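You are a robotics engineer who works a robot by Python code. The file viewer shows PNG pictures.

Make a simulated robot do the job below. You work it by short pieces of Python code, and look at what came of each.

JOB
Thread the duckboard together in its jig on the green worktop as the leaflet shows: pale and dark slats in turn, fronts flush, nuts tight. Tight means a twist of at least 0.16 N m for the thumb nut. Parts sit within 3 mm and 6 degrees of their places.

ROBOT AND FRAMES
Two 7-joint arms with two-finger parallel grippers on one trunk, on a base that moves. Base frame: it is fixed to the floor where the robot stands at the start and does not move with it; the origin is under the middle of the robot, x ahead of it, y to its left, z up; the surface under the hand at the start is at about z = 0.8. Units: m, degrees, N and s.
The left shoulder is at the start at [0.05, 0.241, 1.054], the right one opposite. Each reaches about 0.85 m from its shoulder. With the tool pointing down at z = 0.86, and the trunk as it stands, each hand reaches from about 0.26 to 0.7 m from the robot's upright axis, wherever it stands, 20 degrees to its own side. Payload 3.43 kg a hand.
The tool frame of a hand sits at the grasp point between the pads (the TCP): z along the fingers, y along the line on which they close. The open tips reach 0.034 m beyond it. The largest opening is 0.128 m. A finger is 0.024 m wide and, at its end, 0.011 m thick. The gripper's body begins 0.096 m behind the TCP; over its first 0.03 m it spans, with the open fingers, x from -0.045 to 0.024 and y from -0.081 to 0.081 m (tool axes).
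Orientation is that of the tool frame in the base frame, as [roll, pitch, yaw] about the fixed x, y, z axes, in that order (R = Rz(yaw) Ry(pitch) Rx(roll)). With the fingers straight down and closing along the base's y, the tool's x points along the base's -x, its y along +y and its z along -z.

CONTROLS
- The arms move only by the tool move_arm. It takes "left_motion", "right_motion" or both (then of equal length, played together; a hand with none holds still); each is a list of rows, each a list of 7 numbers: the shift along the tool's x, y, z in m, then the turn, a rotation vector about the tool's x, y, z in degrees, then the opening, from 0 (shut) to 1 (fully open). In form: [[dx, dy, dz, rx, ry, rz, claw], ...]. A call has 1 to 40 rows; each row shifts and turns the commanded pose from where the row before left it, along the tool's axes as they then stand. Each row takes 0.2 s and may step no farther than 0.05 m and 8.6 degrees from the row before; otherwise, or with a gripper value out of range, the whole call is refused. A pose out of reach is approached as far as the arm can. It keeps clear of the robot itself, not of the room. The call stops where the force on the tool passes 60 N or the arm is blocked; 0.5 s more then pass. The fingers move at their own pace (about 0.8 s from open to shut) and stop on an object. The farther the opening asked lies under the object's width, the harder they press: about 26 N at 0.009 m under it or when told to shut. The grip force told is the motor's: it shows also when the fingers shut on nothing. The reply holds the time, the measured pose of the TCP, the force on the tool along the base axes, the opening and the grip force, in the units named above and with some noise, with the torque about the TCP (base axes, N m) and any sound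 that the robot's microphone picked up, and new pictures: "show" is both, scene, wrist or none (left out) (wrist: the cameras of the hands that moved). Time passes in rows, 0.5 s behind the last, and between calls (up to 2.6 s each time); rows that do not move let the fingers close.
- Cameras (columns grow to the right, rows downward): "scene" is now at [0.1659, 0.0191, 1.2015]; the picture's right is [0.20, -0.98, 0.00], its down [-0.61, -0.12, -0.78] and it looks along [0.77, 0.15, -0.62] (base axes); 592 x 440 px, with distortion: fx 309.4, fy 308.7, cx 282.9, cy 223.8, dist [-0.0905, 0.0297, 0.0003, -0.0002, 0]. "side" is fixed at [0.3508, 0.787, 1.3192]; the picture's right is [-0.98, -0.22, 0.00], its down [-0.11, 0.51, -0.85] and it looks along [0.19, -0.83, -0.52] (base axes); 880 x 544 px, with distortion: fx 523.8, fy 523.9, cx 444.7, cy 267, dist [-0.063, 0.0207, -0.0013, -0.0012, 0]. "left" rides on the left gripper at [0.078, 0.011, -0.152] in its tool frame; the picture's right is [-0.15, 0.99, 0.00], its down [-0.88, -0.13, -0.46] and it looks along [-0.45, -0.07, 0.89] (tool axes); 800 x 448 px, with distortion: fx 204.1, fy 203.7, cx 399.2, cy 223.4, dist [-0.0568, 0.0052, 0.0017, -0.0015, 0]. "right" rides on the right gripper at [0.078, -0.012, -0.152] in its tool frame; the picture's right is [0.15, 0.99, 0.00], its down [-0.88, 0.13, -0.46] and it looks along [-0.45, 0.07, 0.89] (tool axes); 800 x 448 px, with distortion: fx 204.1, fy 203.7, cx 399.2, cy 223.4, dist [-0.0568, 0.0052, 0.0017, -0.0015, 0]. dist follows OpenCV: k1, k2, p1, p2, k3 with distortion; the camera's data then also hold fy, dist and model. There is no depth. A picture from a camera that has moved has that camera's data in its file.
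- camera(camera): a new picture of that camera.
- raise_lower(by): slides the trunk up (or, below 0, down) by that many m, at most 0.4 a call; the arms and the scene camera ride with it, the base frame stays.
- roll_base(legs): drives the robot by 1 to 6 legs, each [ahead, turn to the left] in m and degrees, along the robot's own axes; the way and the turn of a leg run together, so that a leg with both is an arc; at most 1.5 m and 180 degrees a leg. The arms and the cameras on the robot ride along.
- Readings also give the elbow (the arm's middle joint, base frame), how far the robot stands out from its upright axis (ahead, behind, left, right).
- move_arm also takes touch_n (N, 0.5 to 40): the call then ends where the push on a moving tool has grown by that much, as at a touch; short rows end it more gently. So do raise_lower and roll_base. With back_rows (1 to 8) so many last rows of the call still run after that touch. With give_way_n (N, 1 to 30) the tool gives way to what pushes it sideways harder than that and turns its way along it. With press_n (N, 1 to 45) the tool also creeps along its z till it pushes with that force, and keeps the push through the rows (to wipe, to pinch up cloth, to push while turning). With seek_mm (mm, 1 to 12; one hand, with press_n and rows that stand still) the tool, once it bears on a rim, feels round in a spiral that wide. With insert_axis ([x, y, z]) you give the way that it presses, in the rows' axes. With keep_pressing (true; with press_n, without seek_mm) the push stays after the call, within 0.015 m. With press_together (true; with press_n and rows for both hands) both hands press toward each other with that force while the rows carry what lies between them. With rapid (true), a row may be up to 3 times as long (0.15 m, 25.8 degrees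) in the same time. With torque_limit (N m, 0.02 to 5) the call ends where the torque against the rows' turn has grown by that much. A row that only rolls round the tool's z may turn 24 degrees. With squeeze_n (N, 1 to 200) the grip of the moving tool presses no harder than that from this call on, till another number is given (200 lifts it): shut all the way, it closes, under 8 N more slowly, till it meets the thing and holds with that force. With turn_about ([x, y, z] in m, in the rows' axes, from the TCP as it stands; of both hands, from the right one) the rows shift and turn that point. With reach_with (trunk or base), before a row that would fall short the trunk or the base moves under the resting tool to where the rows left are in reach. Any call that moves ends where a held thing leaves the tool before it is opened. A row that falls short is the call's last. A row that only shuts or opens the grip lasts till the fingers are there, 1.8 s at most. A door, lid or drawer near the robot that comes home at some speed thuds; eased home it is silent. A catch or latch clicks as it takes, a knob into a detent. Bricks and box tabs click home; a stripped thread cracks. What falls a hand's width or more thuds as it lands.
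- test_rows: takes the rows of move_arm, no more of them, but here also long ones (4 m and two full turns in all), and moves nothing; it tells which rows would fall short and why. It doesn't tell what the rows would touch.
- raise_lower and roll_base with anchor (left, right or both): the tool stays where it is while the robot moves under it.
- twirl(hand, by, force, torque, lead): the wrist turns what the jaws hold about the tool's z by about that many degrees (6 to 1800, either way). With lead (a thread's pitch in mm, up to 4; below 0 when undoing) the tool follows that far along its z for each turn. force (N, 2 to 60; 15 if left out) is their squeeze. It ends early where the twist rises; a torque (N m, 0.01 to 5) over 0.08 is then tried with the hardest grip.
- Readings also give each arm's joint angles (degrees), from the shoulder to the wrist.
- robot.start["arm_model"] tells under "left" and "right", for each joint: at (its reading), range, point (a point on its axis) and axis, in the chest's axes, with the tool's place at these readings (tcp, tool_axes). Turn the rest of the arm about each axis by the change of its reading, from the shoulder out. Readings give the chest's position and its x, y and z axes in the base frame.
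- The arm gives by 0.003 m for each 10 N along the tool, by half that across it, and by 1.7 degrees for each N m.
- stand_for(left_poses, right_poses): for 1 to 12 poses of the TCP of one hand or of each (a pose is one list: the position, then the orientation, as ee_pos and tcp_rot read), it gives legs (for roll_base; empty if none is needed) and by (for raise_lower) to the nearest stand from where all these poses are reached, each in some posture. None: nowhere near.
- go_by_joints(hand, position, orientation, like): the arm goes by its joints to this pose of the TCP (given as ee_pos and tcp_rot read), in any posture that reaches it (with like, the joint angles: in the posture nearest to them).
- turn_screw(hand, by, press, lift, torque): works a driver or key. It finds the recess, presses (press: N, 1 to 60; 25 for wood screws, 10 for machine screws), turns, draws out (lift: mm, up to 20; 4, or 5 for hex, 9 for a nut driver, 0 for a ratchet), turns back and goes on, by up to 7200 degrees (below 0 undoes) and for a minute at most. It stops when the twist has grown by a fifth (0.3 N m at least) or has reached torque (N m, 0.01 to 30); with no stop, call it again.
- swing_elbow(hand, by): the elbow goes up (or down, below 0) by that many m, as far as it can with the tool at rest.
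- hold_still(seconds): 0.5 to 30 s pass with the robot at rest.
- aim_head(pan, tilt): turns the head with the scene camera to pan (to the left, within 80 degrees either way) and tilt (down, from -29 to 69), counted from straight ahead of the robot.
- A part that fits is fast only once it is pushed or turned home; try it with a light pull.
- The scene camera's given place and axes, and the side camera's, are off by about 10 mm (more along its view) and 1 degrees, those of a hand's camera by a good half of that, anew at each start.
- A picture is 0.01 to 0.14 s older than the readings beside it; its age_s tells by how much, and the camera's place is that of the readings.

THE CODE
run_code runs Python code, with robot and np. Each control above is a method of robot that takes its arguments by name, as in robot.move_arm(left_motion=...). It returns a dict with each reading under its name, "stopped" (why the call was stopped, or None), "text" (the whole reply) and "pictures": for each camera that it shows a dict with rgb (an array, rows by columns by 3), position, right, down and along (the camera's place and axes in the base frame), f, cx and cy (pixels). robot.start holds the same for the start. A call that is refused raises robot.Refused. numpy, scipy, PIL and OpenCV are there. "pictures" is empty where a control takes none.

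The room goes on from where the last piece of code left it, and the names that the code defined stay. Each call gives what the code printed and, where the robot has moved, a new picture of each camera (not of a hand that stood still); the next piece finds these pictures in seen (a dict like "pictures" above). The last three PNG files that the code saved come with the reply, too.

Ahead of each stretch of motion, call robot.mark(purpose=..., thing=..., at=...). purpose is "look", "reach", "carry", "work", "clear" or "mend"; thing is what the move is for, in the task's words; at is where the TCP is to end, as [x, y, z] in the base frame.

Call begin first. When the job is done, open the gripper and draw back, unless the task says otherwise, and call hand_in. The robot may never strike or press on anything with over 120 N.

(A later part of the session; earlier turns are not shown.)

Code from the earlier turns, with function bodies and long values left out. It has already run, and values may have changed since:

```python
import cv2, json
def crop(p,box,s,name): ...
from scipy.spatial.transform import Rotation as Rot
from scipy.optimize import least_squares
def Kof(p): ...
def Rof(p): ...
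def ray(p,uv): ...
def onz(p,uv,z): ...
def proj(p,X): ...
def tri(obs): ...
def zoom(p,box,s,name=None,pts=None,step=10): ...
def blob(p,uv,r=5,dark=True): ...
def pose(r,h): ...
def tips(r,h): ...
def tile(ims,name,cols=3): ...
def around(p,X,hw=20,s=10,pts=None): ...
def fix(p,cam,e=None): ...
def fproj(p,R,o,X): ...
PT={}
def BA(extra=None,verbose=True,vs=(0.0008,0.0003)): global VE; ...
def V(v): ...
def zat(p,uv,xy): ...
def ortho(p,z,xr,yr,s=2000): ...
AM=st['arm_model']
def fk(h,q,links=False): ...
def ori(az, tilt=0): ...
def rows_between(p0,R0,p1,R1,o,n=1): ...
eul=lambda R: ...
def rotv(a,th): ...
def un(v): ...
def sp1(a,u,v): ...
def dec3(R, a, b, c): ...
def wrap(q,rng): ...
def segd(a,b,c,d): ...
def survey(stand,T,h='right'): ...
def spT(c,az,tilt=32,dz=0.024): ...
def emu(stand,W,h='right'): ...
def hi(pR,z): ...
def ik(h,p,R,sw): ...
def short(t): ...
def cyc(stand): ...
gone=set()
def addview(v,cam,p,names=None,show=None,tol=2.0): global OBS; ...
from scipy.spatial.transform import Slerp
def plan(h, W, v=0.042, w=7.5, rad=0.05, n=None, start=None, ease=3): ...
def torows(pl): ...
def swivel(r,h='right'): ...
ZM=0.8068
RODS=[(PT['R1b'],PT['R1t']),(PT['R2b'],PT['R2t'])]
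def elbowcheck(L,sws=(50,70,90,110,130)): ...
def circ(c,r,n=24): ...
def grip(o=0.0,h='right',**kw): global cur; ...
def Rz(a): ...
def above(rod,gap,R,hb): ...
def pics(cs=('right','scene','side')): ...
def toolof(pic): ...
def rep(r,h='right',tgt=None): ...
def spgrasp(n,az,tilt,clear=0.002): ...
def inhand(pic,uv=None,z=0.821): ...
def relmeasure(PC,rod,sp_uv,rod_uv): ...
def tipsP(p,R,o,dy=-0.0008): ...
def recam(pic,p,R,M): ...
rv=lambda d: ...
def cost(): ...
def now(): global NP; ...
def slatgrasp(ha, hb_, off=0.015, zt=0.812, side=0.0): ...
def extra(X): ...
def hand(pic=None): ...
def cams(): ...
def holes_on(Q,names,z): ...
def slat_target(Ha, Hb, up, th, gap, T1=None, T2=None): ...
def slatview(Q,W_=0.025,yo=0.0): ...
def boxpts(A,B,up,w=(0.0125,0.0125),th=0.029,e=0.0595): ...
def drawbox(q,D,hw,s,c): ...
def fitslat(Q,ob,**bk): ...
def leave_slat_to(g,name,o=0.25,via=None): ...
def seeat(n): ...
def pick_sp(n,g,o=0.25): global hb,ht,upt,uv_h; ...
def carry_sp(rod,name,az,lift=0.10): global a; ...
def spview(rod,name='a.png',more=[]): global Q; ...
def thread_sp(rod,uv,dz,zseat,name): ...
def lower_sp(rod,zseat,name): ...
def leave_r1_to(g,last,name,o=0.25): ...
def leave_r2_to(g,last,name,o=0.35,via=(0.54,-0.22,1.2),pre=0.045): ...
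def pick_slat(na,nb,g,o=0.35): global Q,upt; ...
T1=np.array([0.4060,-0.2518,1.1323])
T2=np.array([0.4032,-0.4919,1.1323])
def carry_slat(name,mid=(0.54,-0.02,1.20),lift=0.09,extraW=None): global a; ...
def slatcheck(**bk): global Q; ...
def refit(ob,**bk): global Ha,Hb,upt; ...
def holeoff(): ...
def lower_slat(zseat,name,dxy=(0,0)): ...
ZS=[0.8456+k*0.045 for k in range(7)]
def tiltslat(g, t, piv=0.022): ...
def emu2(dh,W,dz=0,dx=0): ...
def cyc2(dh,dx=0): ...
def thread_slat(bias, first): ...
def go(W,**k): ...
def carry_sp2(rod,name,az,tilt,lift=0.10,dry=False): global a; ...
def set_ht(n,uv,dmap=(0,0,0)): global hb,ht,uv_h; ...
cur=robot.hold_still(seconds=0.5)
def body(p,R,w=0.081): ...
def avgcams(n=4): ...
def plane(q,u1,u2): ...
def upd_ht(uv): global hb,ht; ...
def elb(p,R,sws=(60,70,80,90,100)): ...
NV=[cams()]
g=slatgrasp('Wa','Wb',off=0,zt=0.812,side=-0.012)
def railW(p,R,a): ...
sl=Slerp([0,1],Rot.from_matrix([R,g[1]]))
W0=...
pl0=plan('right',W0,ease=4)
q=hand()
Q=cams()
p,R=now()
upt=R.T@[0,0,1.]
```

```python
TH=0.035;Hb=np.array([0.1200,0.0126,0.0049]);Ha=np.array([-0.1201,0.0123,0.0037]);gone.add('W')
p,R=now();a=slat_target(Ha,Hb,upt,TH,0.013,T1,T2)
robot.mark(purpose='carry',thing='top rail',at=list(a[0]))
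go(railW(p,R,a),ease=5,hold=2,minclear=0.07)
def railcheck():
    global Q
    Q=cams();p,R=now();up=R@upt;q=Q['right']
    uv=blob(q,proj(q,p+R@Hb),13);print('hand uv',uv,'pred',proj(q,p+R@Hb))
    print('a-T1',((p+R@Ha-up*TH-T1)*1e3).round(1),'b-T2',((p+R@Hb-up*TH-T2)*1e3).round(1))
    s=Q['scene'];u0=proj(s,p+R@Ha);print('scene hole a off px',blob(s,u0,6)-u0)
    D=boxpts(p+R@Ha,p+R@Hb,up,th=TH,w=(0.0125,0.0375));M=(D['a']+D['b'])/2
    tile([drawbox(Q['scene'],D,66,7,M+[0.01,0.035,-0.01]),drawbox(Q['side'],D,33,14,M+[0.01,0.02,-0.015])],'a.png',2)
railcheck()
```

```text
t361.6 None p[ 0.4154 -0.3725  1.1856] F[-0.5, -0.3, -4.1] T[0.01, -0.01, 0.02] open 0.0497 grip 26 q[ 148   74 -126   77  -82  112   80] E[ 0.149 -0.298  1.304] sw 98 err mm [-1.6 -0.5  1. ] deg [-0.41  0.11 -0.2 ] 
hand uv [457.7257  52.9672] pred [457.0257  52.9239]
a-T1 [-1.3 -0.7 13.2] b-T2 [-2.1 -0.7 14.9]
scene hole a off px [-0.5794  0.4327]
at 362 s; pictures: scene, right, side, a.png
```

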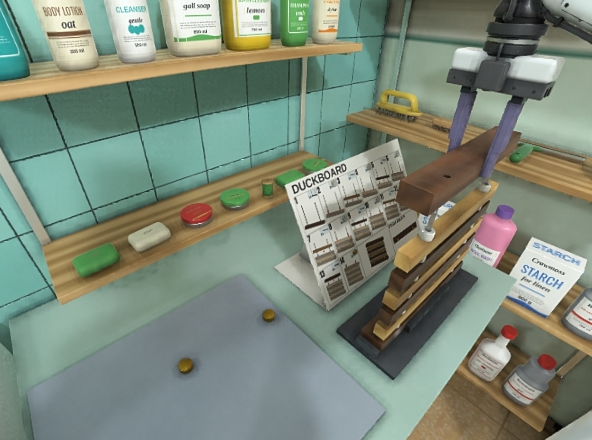

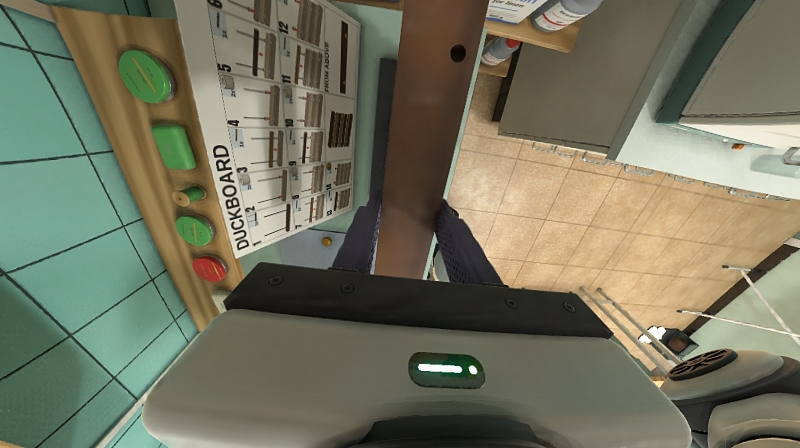

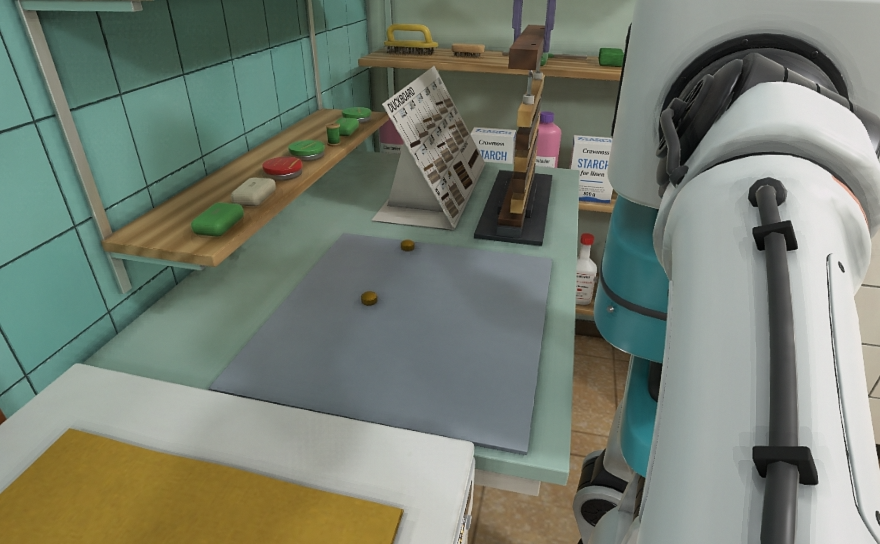

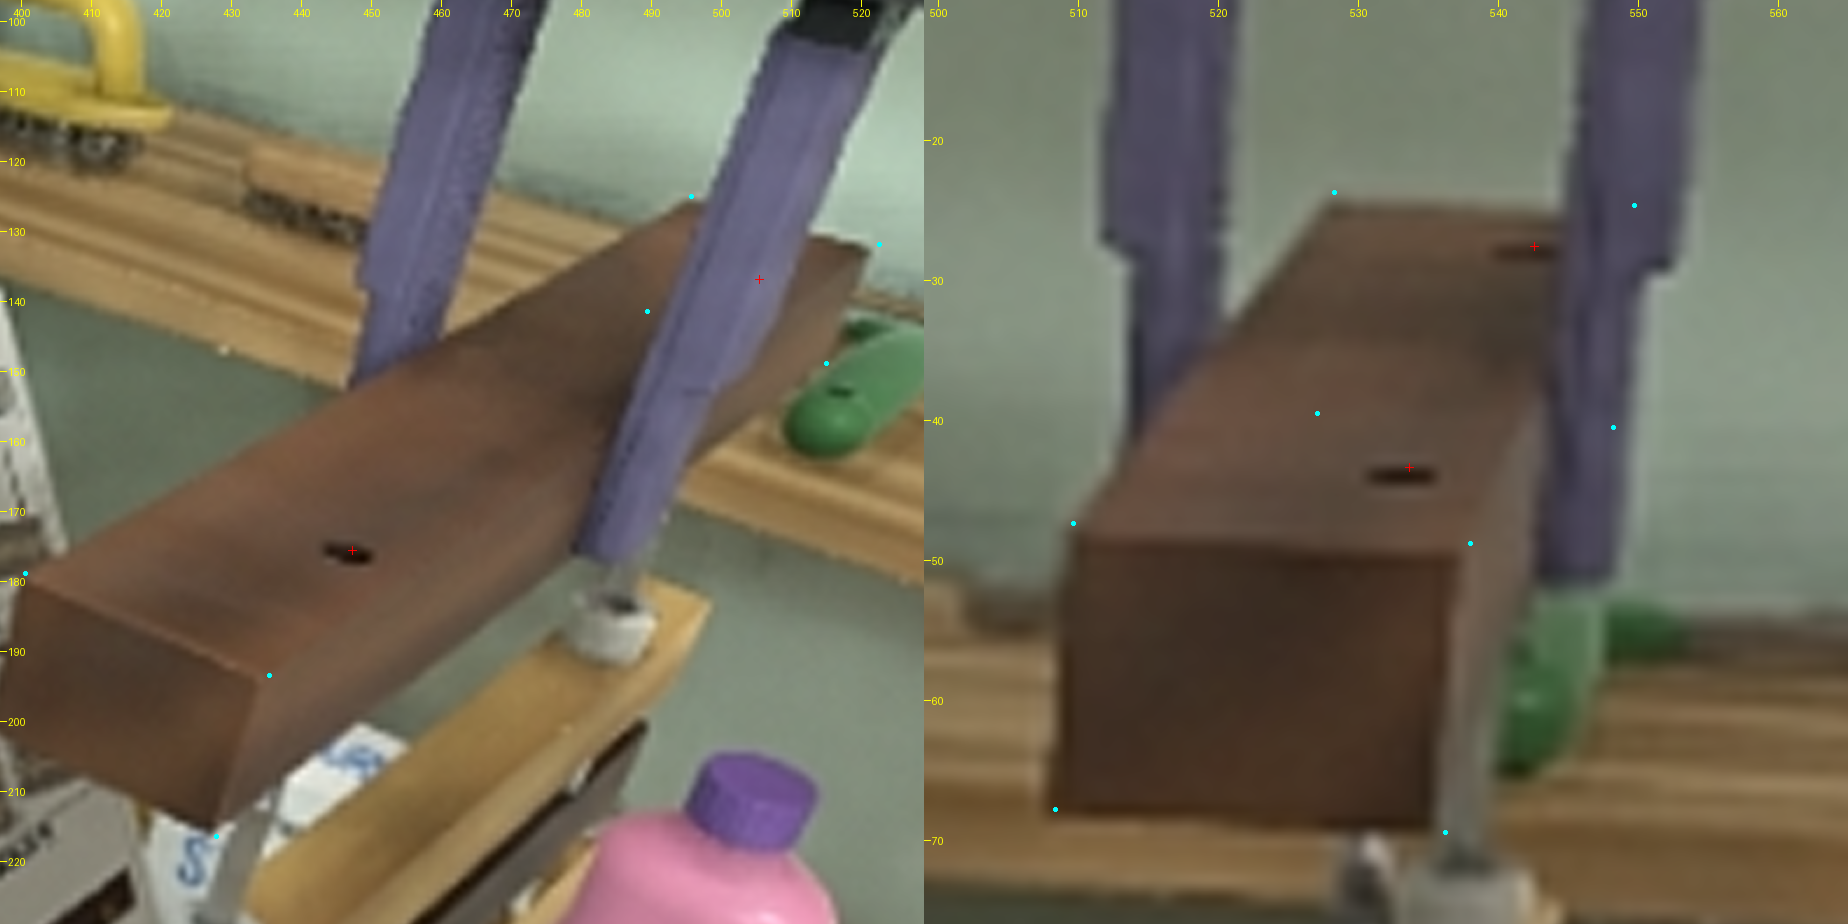

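```python
p,R=now();sA=blob(Q['scene'],proj(Q['scene'],p+R@Ha),6);print(sA)
Ha0,Hb0,upt0=Ha.copy(),Hb.copy(),upt.copy()
refit([('right','b',np.array([457.7,52.97])),('scene','a',sA),('side','a',np.array([533.1,43.9])),('side','akt',np.array([509.6,48.2])),('side','aft',np.array([537.3,49.5])),('side','bkt',np.array([528.0,24.4])),('scene','bft',np.array([521.2,132.6])),('scene','aft',np.array([434.1,193.9]))],w=(0.0125,0.0375))
print(tri([(Q['scene'],sA),(Q['side'],np.array([533.1,43.9]))]),p+R@Ha0,PT['R1t'])
```

```text
[446.7645 176.1276]
slip mm [0.1 0.3 0.1] deg [ 0.01 -0.05  0.03] bias [ 1.2 -0.2 -1.1] res [-0.6 -0.1 -1.  -0.   0.3  0.5 -1.2 -0.6  0.3 -0.3 -0.1 -0.1  1.8 -0.2  1.4 -0.   0.1  1.1  0.   0.1 -0.   0.2  1.2  0.4 -1.1]
[-120.0065   12.5787    3.6821] [120.0922  12.9911   5.096 ]
a-T1 [-1.6 -0.8 13.2] b-T2 [-2.5 -0.8 14.7]
fixed cams: a-rod [-0.9 -0.4 12.1] b-rod [-2.  -0.2 13.7]
(array([ 0.4057, -0.253 ,  1.1794]), [array([-0.1, -0.1]), array([0.1, 0.1])]) [ 0.4048 -0.2523  1.1805] [ 0.4066 -0.2524  1.1323]
at 362 s; pictures: none, as the robot has not moved
```

```python
def holeoff():
    p,R=now();up=R@upt;A=p+R@Ha-up*TH-T1;B=p+R@Hb-up*TH-T2;print('a-T1',(A*1e3).round(1),'b-T2',(B*1e3).round(1),'uv',blob(hand(),proj(hand(),p+R@Hb),13));return A,B
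ok=thread_slat((0.6,0.5),(1.3,0.3));print(ok)
if ok: lower_slat(ZS[5]+0.015-0.0005,'top rail',dxy=(-0.0004,-0.0004))
```

```text
t362.7 None p[ 0.4175 -0.3717  1.1803] F[1.0, 1.1, -4.0] T[0.02, 0.03, 0.02] open 0.0497 grip 26 q[ 147   75 -126   78  -82  112   80] E[ 0.149 -0.3    1.298] sw 99 err mm [0.8 0.5 0.7] deg [0. 0. 0.] 
a-T1 [0.5 0.  7.9] b-T2 [-0.4  0.   9.4] uv [457.7067  52.9476]
t366.2 None p[ 0.4171 -0.3731  1.1389] F[-0.4, -0.2, -4.6] T[0.01, -0.02, -0.01] open 0.0497 grip 26 q[ 144   79 -127   82  -84  108   81] E[ 0.138 -0.301  1.281] sw 97 err mm [ 0.1 -1.  -1.5] deg [-0.   -0.   -0.16] 
a-T1 [  0.1  -1.4 -33.5] b-T2 [ -0.8  -1.4 -32. ] uv [455.8068  53.0544]
True
t367.2 None p[ 0.4155 -0.373   1.1253] F[1.0, -0.2, -4.5] T[0.01, -0.02, -0.11] open 0.0497 grip 26 q[ 143   80 -127   83  -84  106   81] E[ 0.137 -0.301  1.274] sw 97 err mm [-1.1 -0.6 -0.2] deg [ 0.09 -0.1   0.1 ] 
bottom at [ 0.404  -0.2528  1.0862] [ 0.4015 -0.4929  1.0856]
at 367 s; pictures: scene, right, side
```

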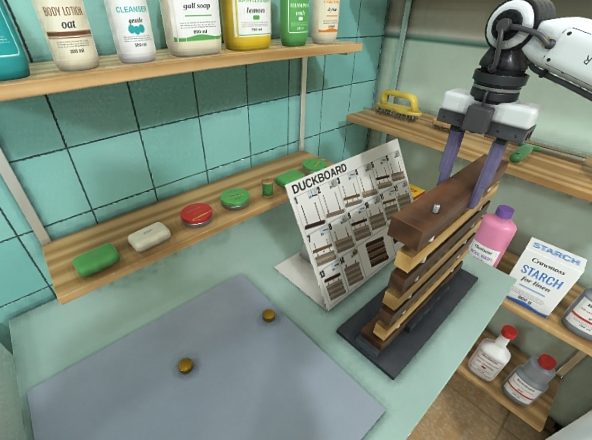

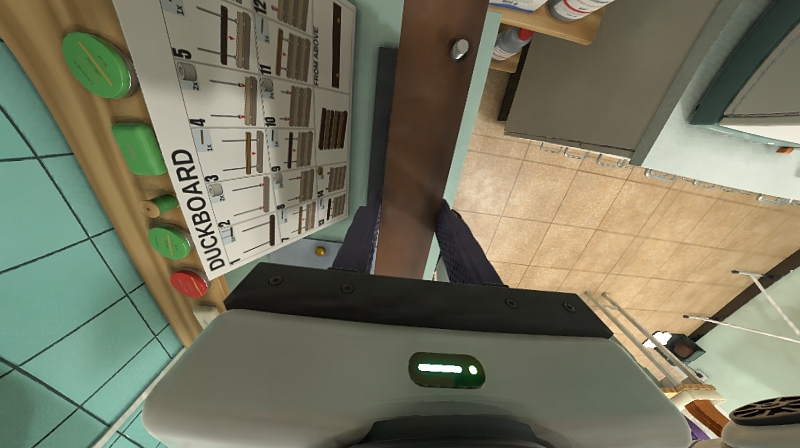

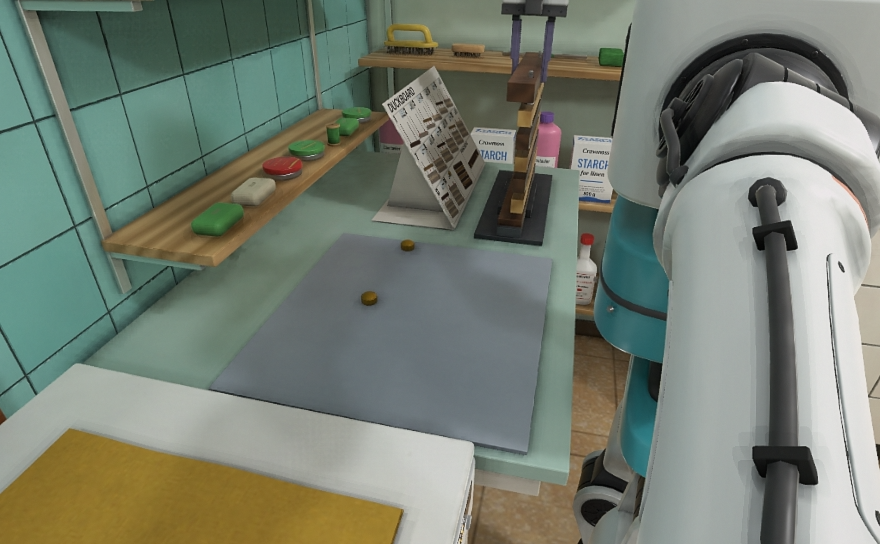

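```python
p,R=now()
go([(p+[0.0004,0,-0.003],R,0)],v=0.001,ease=1,kw=dict(touch_n=4))
Q=avgcams();p,R=now()
tile([around(Q['right'],PT['R2t']-[0,0,0.006],hw=24,s=12,pts=[PT['R2t'],p+R@Hb]),around(Q['scene'],PT['R1t']-[0,0,0.02],hw=32,s=9,pts=[PT['R1t'],p+R@Ha]),around(Q['side'],PT['R1t']-[0,0,0.03],hw=32,s=9,pts=[PT['R1t'],p+R@Ha])],'a.png',3)
print(p+R@Ha,p+R@Hb)
```

```text
t368.6 stopped in row 4 (right hand): the force on the tool changed by as much as was asked; the commanded pose now lies on the row's line, as far along as the tool got p[ 0.4187 -0.3711  1.1234] F[-0.8, 0.0, -2.1] T[-0.01, 0.02, -0.06] open 0.0497 grip 26 q[ 143   80 -127   83  -84  106   81] E[ 0.137 -0.306  1.275] sw 96 err mm [2.8 1.9 1.1] deg [0. 0. 0.] ["stopped in row 4 (right hand): the force on the tool changed by as much as was asked; the commanded pose now lies on the row's line, as far along as the tool got"]
[ 0.4072 -0.251   1.1193] [ 0.4047 -0.4911  1.1187]
at 369 s; pictures: scene, side, a.png
```

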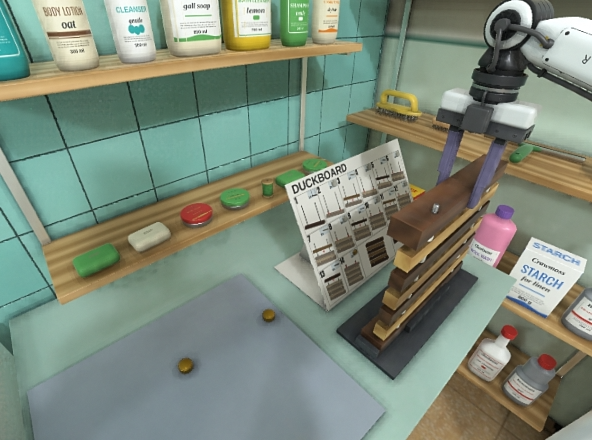

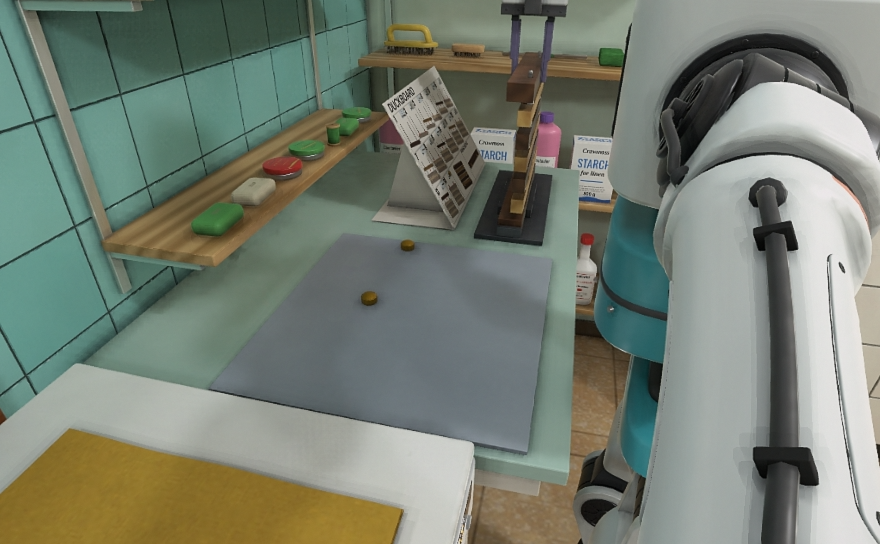

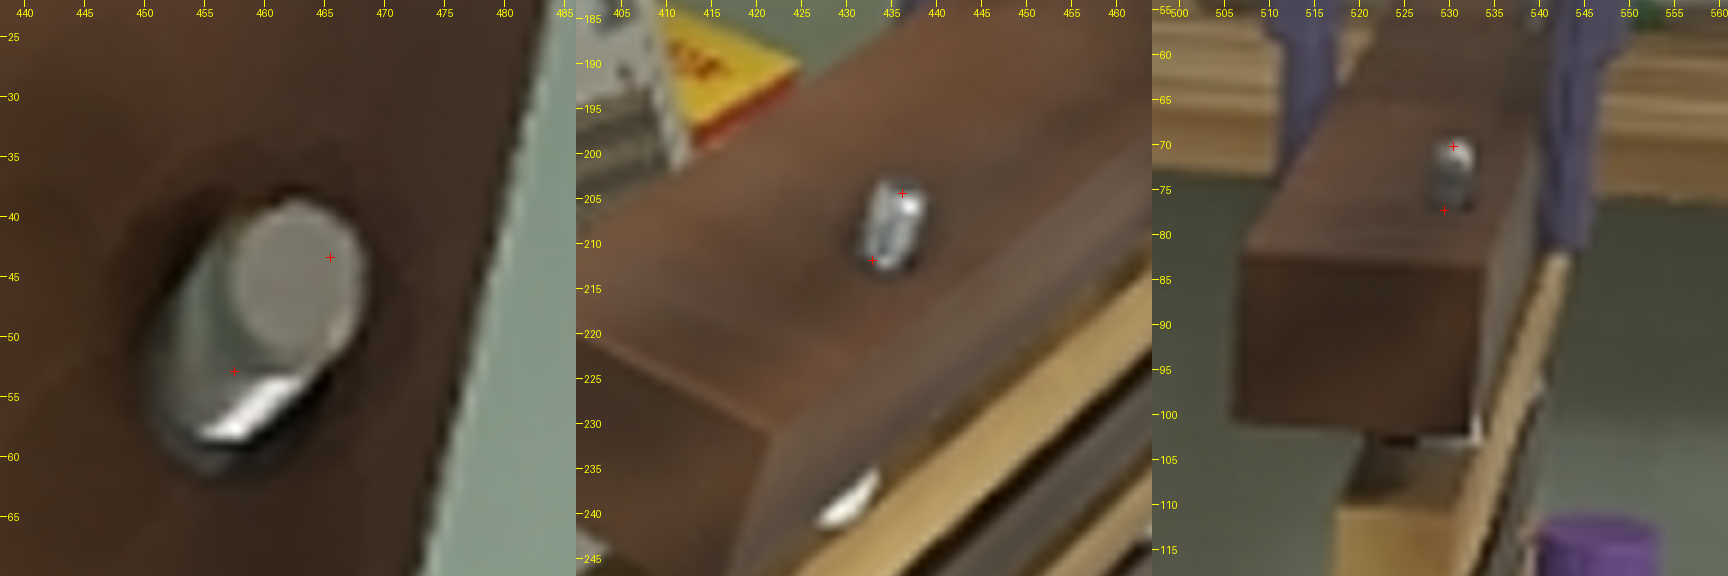

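```python
for rod in('R1t','R2t'):
    for az in(-70,):
        print(rod,az);elb(PT[rod]+[0,0,0.035],ori(az),sws=(80,90,100,110))
        print(emu2(0,[((0.42,-0.37,1.22),ori(150)),((0.45,-0.3,1.22),ori(-140)),(PT[rod]+[0,0,0.085],ori(az)),(PT[rod]+[0,0,0.024],ori(az)),(PT[rod]+[0,0,0.024],ori(az-140)),(PT[rod]+[0,0,0.024],ori(az-280))]))
RAIL=[(np.array([x,-0.192,1.1206]),np.array([x-0.003,-0.55,1.1206])) for x in(0.394,0.444)]+[(np.array([0.394,-0.192,1.1206]),np.array([0.444,-0.192,1.1206]))]
def armclear(p,R,sw):
    Rc=np.array(cur['chest axes']).T;o=np.array(cur['chest position']);S=o+Rc@AM['right']['point'][1]
    b=ik('right',Rc.T@(p-o),Rc.T@R,sw)
    if b is None: return None
    E=o+Rc@b[2];W=o+Rc@b[3];return round(float(min(min(segd(S,E,*r),segd(E,W,*r)) for r in RAIL+RODS)),3)
for n in('N2','N1'):
  for z in(1.10,1.05,1.0,0.95,0.9,0.843):
    print(n,z,{sw:armclear(np.r_[PT[n][:2],z],ori(-120),sw) for sw in(45,50,55,60,70,80,90)})
elb(np.r_[PT['N2'][:2],0.843],ori(-120),sws=(40,45,50,55))
```

```text
R1t -70
80 [ 178   67 -163  104  -64   98 -101] [ 0.111 -0.28   1.354] [ 0.407 -0.252  1.403] rod 0.268 top rail axis 0.295
90 [ 169   74 -148  104  -69  105  -98] [ 0.121 -0.294  1.318] [ 0.407 -0.252  1.403] rod 0.26 top rail axis 0.287
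100 [ 145   79 -118  104  -74  113  -95] [ 0.136 -0.304  1.283] [ 0.407 -0.252  1.403] rod 0.248 top rail axis 0.274
110 [102  80 -69 104 -79 120 -93] [ 0.155 -0.308  1.248] [ 0.407 -0.252  1.403] rod 0.232 top rail axis 0.256
row 6 (row 6: joint 1, 3, 7 at its end ; short by 0.002 m and 9.0 degrees; another posture of the arm reaches 
R2t -70
80 [ 139   63 -139   39  -75  103 -152] [ 0.199 -0.285  1.33 ] [ 0.404 -0.493  1.403] rod 0.263 top rail axis 0.283
90 [ 133   66 -125   39  -84  106 -151] [ 0.2   -0.289  1.316] [ 0.404 -0.493  1.403] rod 0.26 top rail axis 0.277
100 [ 126   67 -109   39  -93  110 -151] [ 0.203 -0.293  1.302] [ 0.404 -0.493  1.403] rod 0.256 top rail axis 0.269
110 [ 118   68  -91   39 -103  113 -151] [ 0.209 -0.295  1.289] [ 0.404 -0.493  1.403] rod 0.251 top rail axis 0.261
every row is in reach
N2 1.1 {45: 0.26, 50: 0.254, 55: 0.247, 60: 0.239, 70: 0.22, 80: 0.193, 90: 0.164}
N2 1.05 {45: 0.226, 50: 0.219, 55: 0.213, 60: 0.205, 70: 0.188, 80: 0.165, 90: 0.137}
N2 1.0 {45: 0.192, 50: 0.185, 55: 0.178, 60: 0.17, 70: 0.153, 80: 0.134, 90: 0.11}
N2 0.95 {45: 0.159, 50: 0.152, 55: 0.144, 60: 0.136, 70: 0.119, 80: 0.099, 90: 0.079}
N2 0.9 {45: 0.128, 50: 0.12, 55: 0.112, 60: 0.103, 70: 0.085, 80: 0.066, 90: 0.046}
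N2 0.843 {45: 0.097, 50: 0.088, 55: 0.078, 60: 0.069, 70: 0.05, 80: 0.032, 90: 0.015}
N1 1.1 {45: 0.279, 50: 0.27, 55: 0.26, 60: 0.25, 70: 0.227, 80: 0.204, 90: 0.18}
N1 1.05 {45: 0.267, 50: 0.256, 55: 0.245, 60: 0.233, 70: 0.209, 80: 0.183, 90: 0.155}
N1 1.0 {45: 0.252, 50: 0.241, 55: 0.229, 60: 0.216, 70: 0.189, 80: 0.16, 90: 0.131}
N1 0.95 {45: 0.236, 50: 0.224, 55: 0.211, 60: 0.198, 70: 0.168, 80: 0.138, 90: 0.111}
N1 0.9 {45: 0.219, 50: 0.206, 55: 0.192, 60: 0.177, 70: 0.147, 80: 0.12, 90: 0.097}
N1 0.843 {45: 0.198, 50: 0.184, 55: 0.17, 60: 0.156, 70: 0.13, 80: 0.107, 90: 0.091}
40 [ 104   24 -147   77  -58   47  -37] [ 0.399 -0.162  1.278] [ 0.613 -0.09   1.079] rod 0.152 top rail axis 0.132
45 [ 102   26 -142   77  -63   49  -35] [ 0.394 -0.172  1.268] [ 0.613 -0.09   1.079] rod 0.14 top rail axis 0.124
50 [  99   28 -137   77  -68   52  -33] [ 0.389 -0.182  1.257] [ 0.613 -0.09   1.079] rod 0.129 top rail axis 0.114
55 [  97   31 -132   77  -73   55  -32] [ 0.384 -0.19   1.246] [ 0.613 -0.09   1.079] rod 0.117 top rail axis 0.104
at 369 s; pictures: scene, side
```

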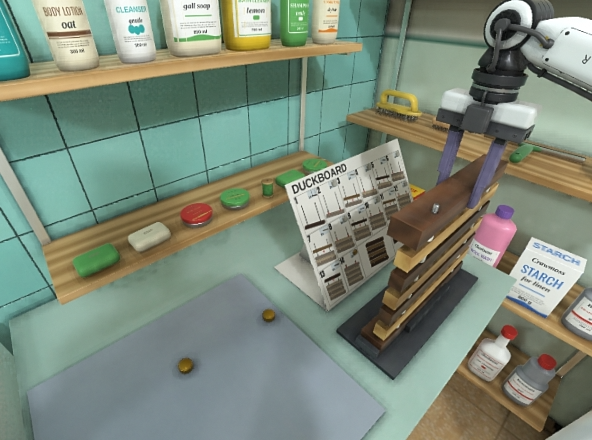

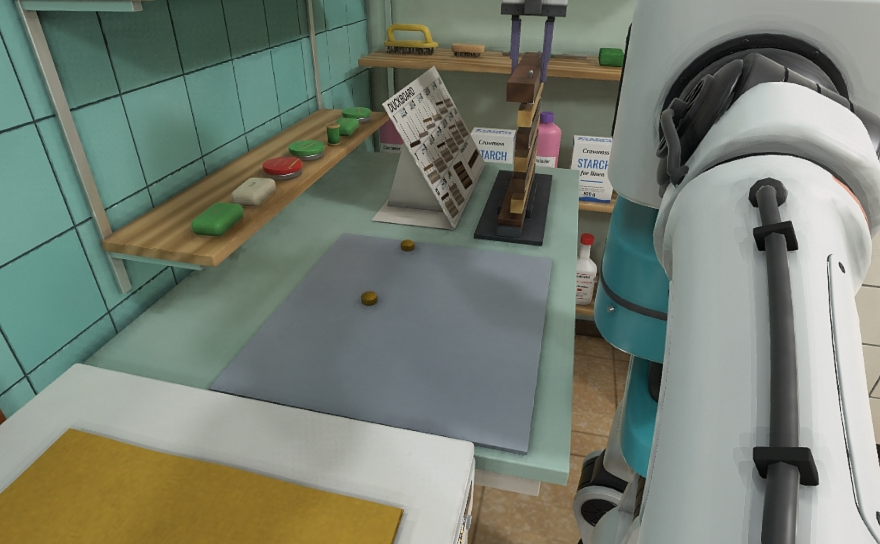

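```python
RODS0=list(RODS);RODS+=RAIL
gN=(np.r_[PT['N2'][:2],ZM+0.0028+0.034],ori(-110))
p,R=now()
robot.mark(purpose='clear',thing='top rail',at=[p[0],p[1],1.2])
grip(0.52)
robot.mark(purpose='reach',thing='first thumb nut',at=list(gN[0]))
p,R=now();sl=Slerp([0,1],Rot.from_matrix([R,gN[1]]))
W=[((p[0],p[1],1.205),R,0.52,0.025),((0.56,-0.15,1.19),sl(0.7).as_matrix(),0.4,0.1),(np.r_[gN[0][:2],1.07],gN[1],0.33,0.05),(np.r_[gN[0][:2],1.0],gN[1],0.33)]
pl=plan('right',W,ease=4);print(len(pl[1]),elbowcheck(pl[1],(70,80,90,100,110)))
go(W,ease=4)
```

```text
t369.1 None p[ 0.4189 -0.3711  1.1236] F[-0.3, 1.0, -0.4] T[0.02, 0.01, -0.02] open 0.0666 grip 0 q[ 143   80 -127   83  -84  106   81] E[ 0.137 -0.306  1.275] sw 96 
28 {70: np.float64(0.153), 80: np.float64(0.134), 90: np.float64(0.111), 100: np.float64(0.084), 110: np.float64(0.056)}
t375.3 None p[ 0.6098 -0.0905  1.0014] F[0.0, -0.3, 0.1] T[0.0, -0.01, -0.01] open 0.0427 grip 0 q[ 106   40 -112   85  -77   80  -40] E[ 0.343 -0.225  1.287] sw 73 err mm [-3.1 -0.4  1.4] deg [ 0.09 -0.03  0.1 ]
at 375 s; pictures: scene, right, side
```

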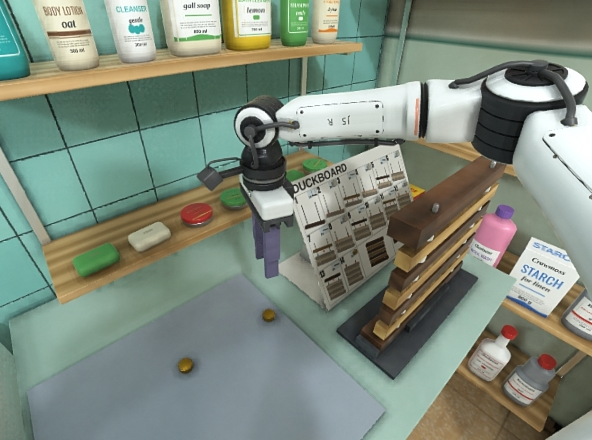

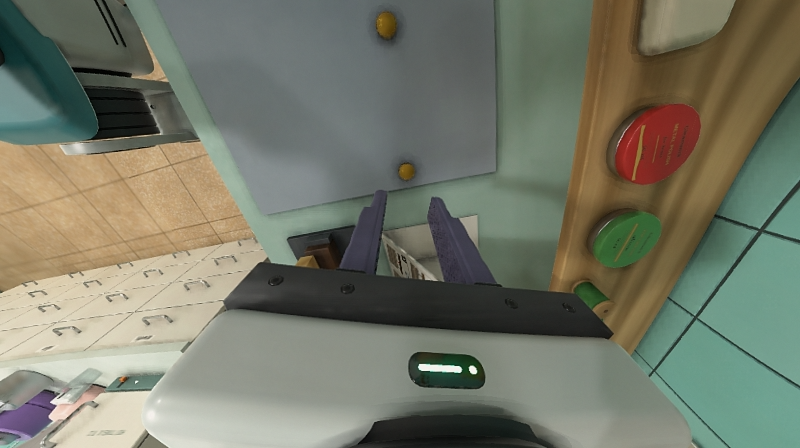

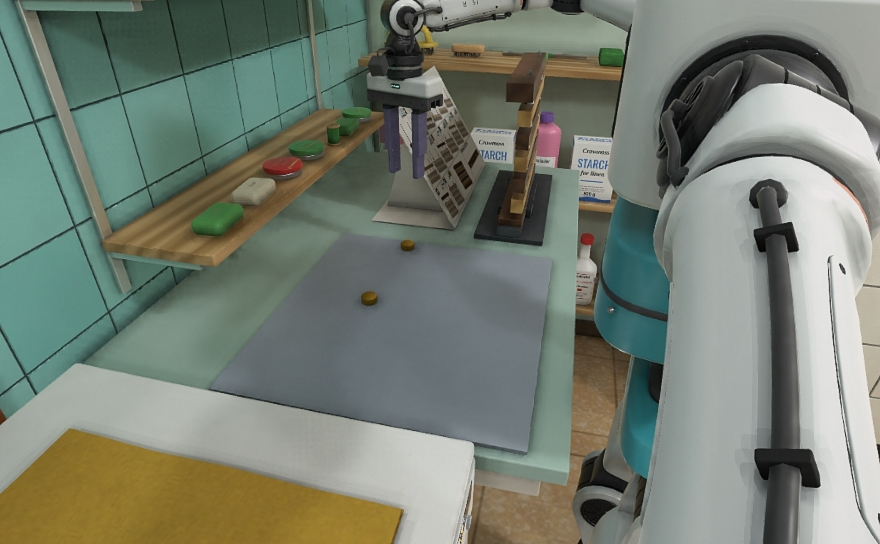

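```python
p,R=now();elb(p,R,sws=(42,45,48,50,55,73))
Rc=np.array(cur['chest axes']).T;o=np.array(cur['chest position'])
Et=o+Rc@ik('right',Rc.T@(p-o),Rc.T@R,48)[2];by=Et[2]-cur['right_elbow'][2];print(by)
robot.mark(purpose='reach',thing='first thumb nut',at=list(gN[0]))
cur=robot.swing_elbow(hand='right',by=float(by));rep(cur)
```

```text
42 [ 125   27 -147   85  -50   61  -50] [ 0.353 -0.169  1.373] [ 0.61  -0.091  1.237] rod 0.195 top rail axis 0.22
45 [ 124   29 -144   85  -53   62  -48] [ 0.352 -0.176  1.366] [ 0.61  -0.091  1.237] rod 0.192 top rail axis 0.217
48 [ 122   30 -141   85  -56   64  -47] [ 0.351 -0.183  1.359] [ 0.61  -0.091  1.237] rod 0.188 top rail axis 0.212
50 [ 121   31 -139   85  -57   65  -46] [ 0.35  -0.187  1.354] [ 0.61  -0.091  1.237] rod 0.185 top rail axis 0.209
55 [ 119   34 -134   85  -62   68  -44] [ 0.348 -0.197  1.341] [ 0.61  -0.091  1.237] rod 0.178 top rail axis 0.201
73 [ 106   40 -113   85  -76   79  -40] [ 0.344 -0.223  1.287] [ 0.61  -0.091  1.237] rod 0.148 top rail axis 0.167
0.07206201396980538
t376.6 None p[ 0.61   -0.0908  1.0015] F[-0.4, 0.2, 0.0] T[0.02, 0.0, 0.0] open 0.0427 grip 0 q[ 121   31 -139   85  -58   65  -46] E[ 0.351 -0.187  1.354] sw 50
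at 377 s; pictures: scene, side
```

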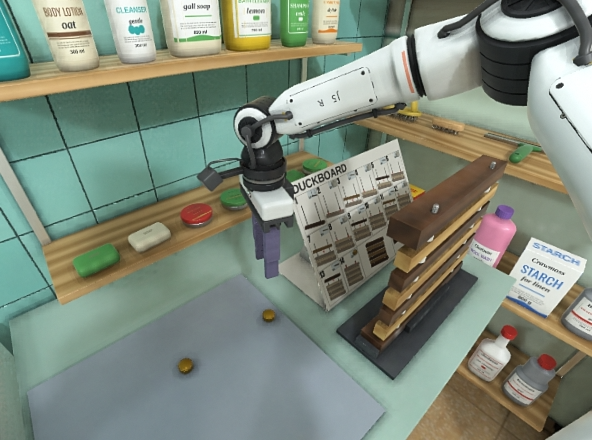

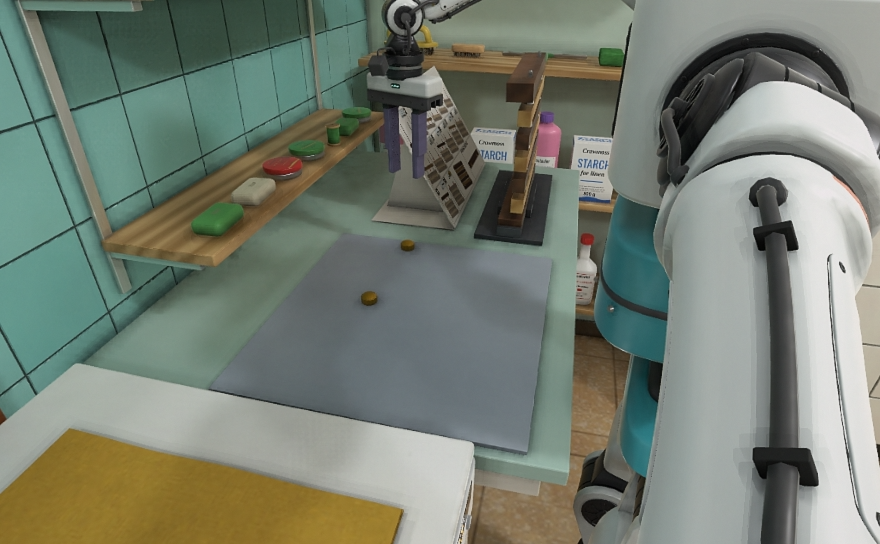

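```python
go([(np.r_[gN[0][:2],0.885],gN[1],0.33)],v=0.03,ease=3,hold=1,minclear=0.0)
Q=avgcams(3);NV.append(Q);p,R=now()
sw=swivel(cur)[3];print('clear now',armclear(p,R,sw),'at grasp',armclear(*gN,sw))
def nutpts(c,r=0.013,h=0.012,n=12): return np.r_[circ(np.r_[c[:2],ZM],r,n),circ(np.r_[c[:2],ZM+h],r,n)]
tile([around(Q[c],PT['N2'],hw=h,s=280/h,pts=nutpts(PT['N2'])) for c,h in(('right',20),('scene',12),('side',12))],'a.png',3)
```

```text
t378.2 None p[ 0.6126 -0.0882  0.8851] F[0.2, -0.7, 0.4] T[-0.01, 0.0, 0.02] open 0.0427 grip 0 q[  99   34 -125   81  -76   62  -40] E[ 0.371 -0.207  1.257] sw 62 err mm [-0.3  1.9  0.1] deg [0.  0.  0.1] 
clear now 0.091 at grasp 0.066
at 378 s; pictures: scene, right, side, a.png
```

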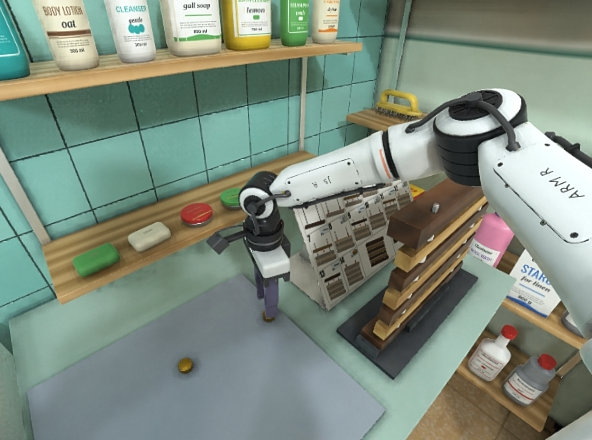

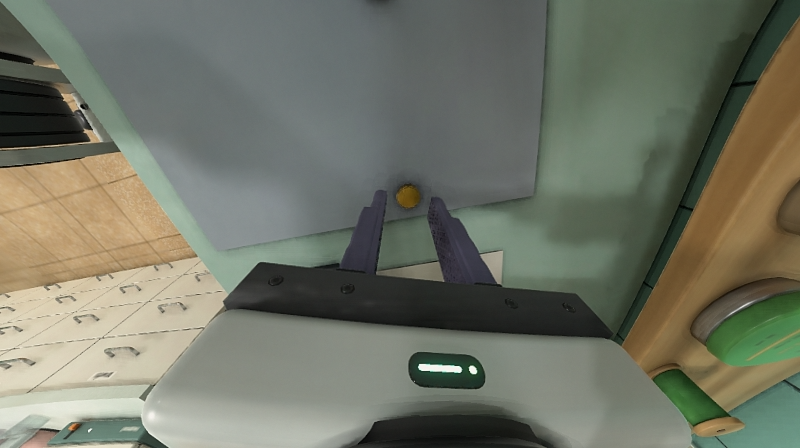

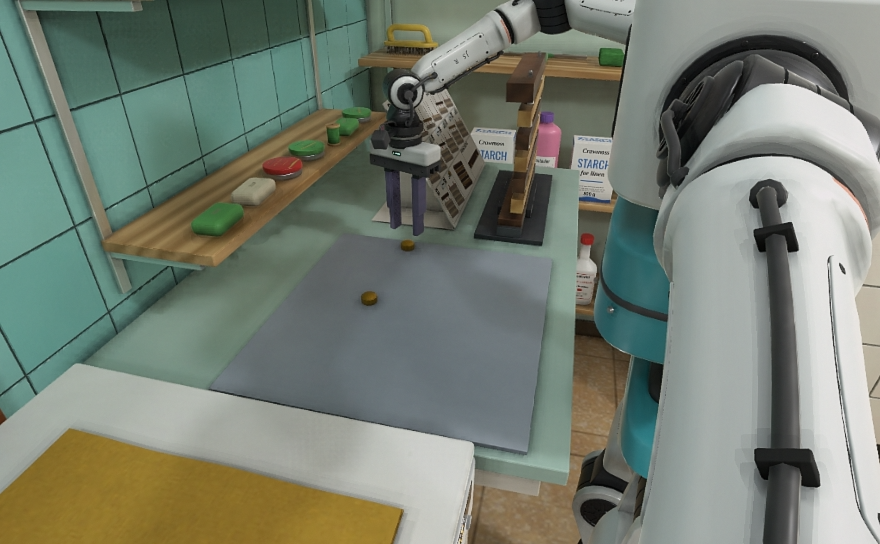

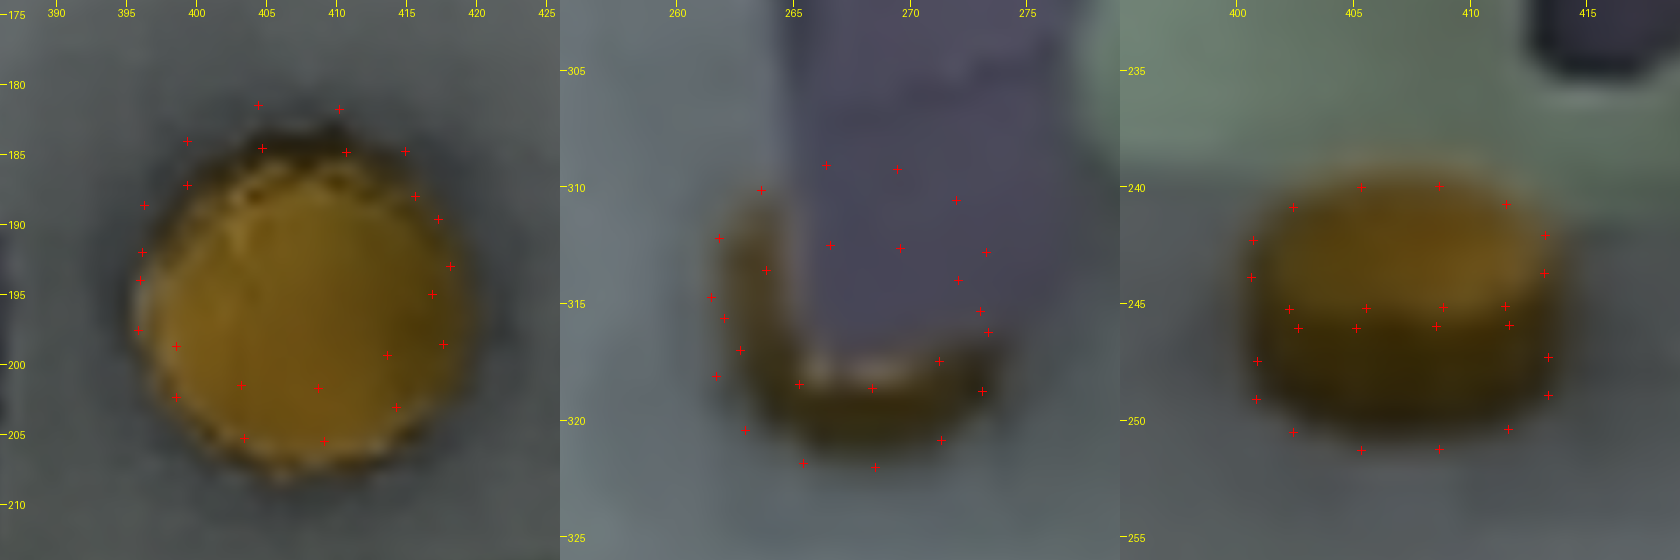

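```python
from scipy import ndimage as ndi
def nutmodel(c,r,h,dome,Rn=np.eye(3)):
    t=np.linspace(0,2*np.pi,48,endpoint=False);L=[]
    for rr,z in[(r,0),(r,h)]+[((r-0.0015)*np.cos(a_),h+dome*np.sin(a_)) for a_ in np.linspace(0.2,1.5,6)]:
        L.append(np.c_[rr*np.cos(t),rr*np.sin(t),np.full(48,z)])
    return np.concatenate(L)@Rn.T+c
def nutedge(q,c,r=0.013,h=0.013,dome=0.002,Rn=np.eye(3),n=36):
    # edge points found along the normals of the model's outline, by the yellow-ness
    uv=proj(q,nutmodel(c,r,h,dome,Rn)).astype(np.float32);H=cv2.convexHull(uv)[:,0];m=H.mean(0);out=[]
    f=q['rgb'].astype(np.float32);Y=(f[...,0]-f[...,2])/(f.sum(2)+30)
    for t in np.linspace(0,2*np.pi,n,endpoint=False):
        d=np.array([np.cos(t),np.sin(t)]);s=np.arange(0,40,0.1);ins=np.array([cv2.pointPolygonTest(H,tuple(map(float,m+d*x)),False) for x in s]);s0=s[np.argmax(ins<0)]
        ss=np.arange(s0-4,s0+4,0.1);P=m+ss[:,None]*d;y=ndi.map_coordinates(Y,[P[:,1],P[:,0]],order=1)
        yi,yo=y[:10].mean(),y[-10:].mean()
        if yi-yo<0.1: continue
        k=np.where(y>(yi+yo)/2)[0][-1];out.append(P[k])
    return np.array(out)
def hulld(q,pts,E):
    H=cv2.convexHull(proj(q,pts).astype(np.float64).astype(np.float32));return np.array([cv2.pointPolygonTest(H,(float(u),float(v)),True) for u,v in E])
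c0=np.array([0.6126,-0.0913,ZM])
views=[NV[0]['right'],NV[1]['right'],NV[2]['right'],NV[2]['side'],NV[0]['side'],NV[0]['scene']]
ED=[nutedge(q,c0) for q in views]
for i,q in enumerate(views):
    s=least_squares(lambda x:hulld(q,nutmodel(np.r_[x[:2],ZM],x[2],0.013,0.002),ED[i]),[c0[0],c0[1],0.013],diff_step=None,x_scale=1e-3,jac=lambda x,q=q,i=i:np.array([(hulld(q,nutmodel(np.r_[(x+e)[:2],ZM],(x+e)[2],0.013,0.002),ED[i])-hulld(q,nutmodel(np.r_[(x-e)[:2],ZM],(x-e)[2],0.013,0.002),ED[i]))/2e-4 for e in np.eye(3)*1e-4]).T)
    print(i,len(ED[i]),s.x.round(4),s.fun.std().round(2))
def fitfd(f,x0,h=1e-4,**k):
    return least_squares(f,x0,jac=lambda x:np.array([(f(x+e)-f(x-e))/(2*h) for e in np.eye(len(x0))*h]).T,x_scale=1e-3,**k)
def f(x): return np.concatenate([hulld(q,nutmodel(np.r_[x[3+2*i:5+2*i],ZM],*x[:3]),ED[i]) for i,q in enumerate(views)]+[(x[3:].reshape(-1,2)-x[3:].reshape(-1,2).mean(0)).ravel()/0.001])
s=fitfd(f,np.r_[0.013,0.013,0.002,np.tile(c0[:2],6)]);print(s.x[:3],s.x[3:].reshape(-1,2))
tile([around(q,c0+[0,0,0.007],hw=h,s=250/h,pts=None) if False else zoom(q,np.r_[E.mean(0)-h,E.mean(0)+h],250/h,pts=E,step=5) for q,E,h in zip(views,ED,(26,28,18,11,11,11))],'a.png',3)
```

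```text
0 36 [ 0.612  -0.0916  0.0125] 0.62
1 36 [ 0.6137 -0.091   0.0125] 0.64
2 36 [ 0.6133 -0.0927  0.0126] 0.32
3 36 [ 0.6131 -0.0919  0.0115] 0.41
4 36 [ 0.6131 -0.0919  0.0115] 0.4
5 36 [ 0.6127 -0.0923  0.0117] 0.31
[0.013  0.0106 0.0022] [[ 0.6116 -0.0928]
 [ 0.6131 -0.0924]
 [ 0.6132 -0.0933]
 [ 0.6135 -0.0935]
 [ 0.6135 -0.0936]
 [ 0.6134 -0.093 ]]
at 378 s; pictures: a.png
```

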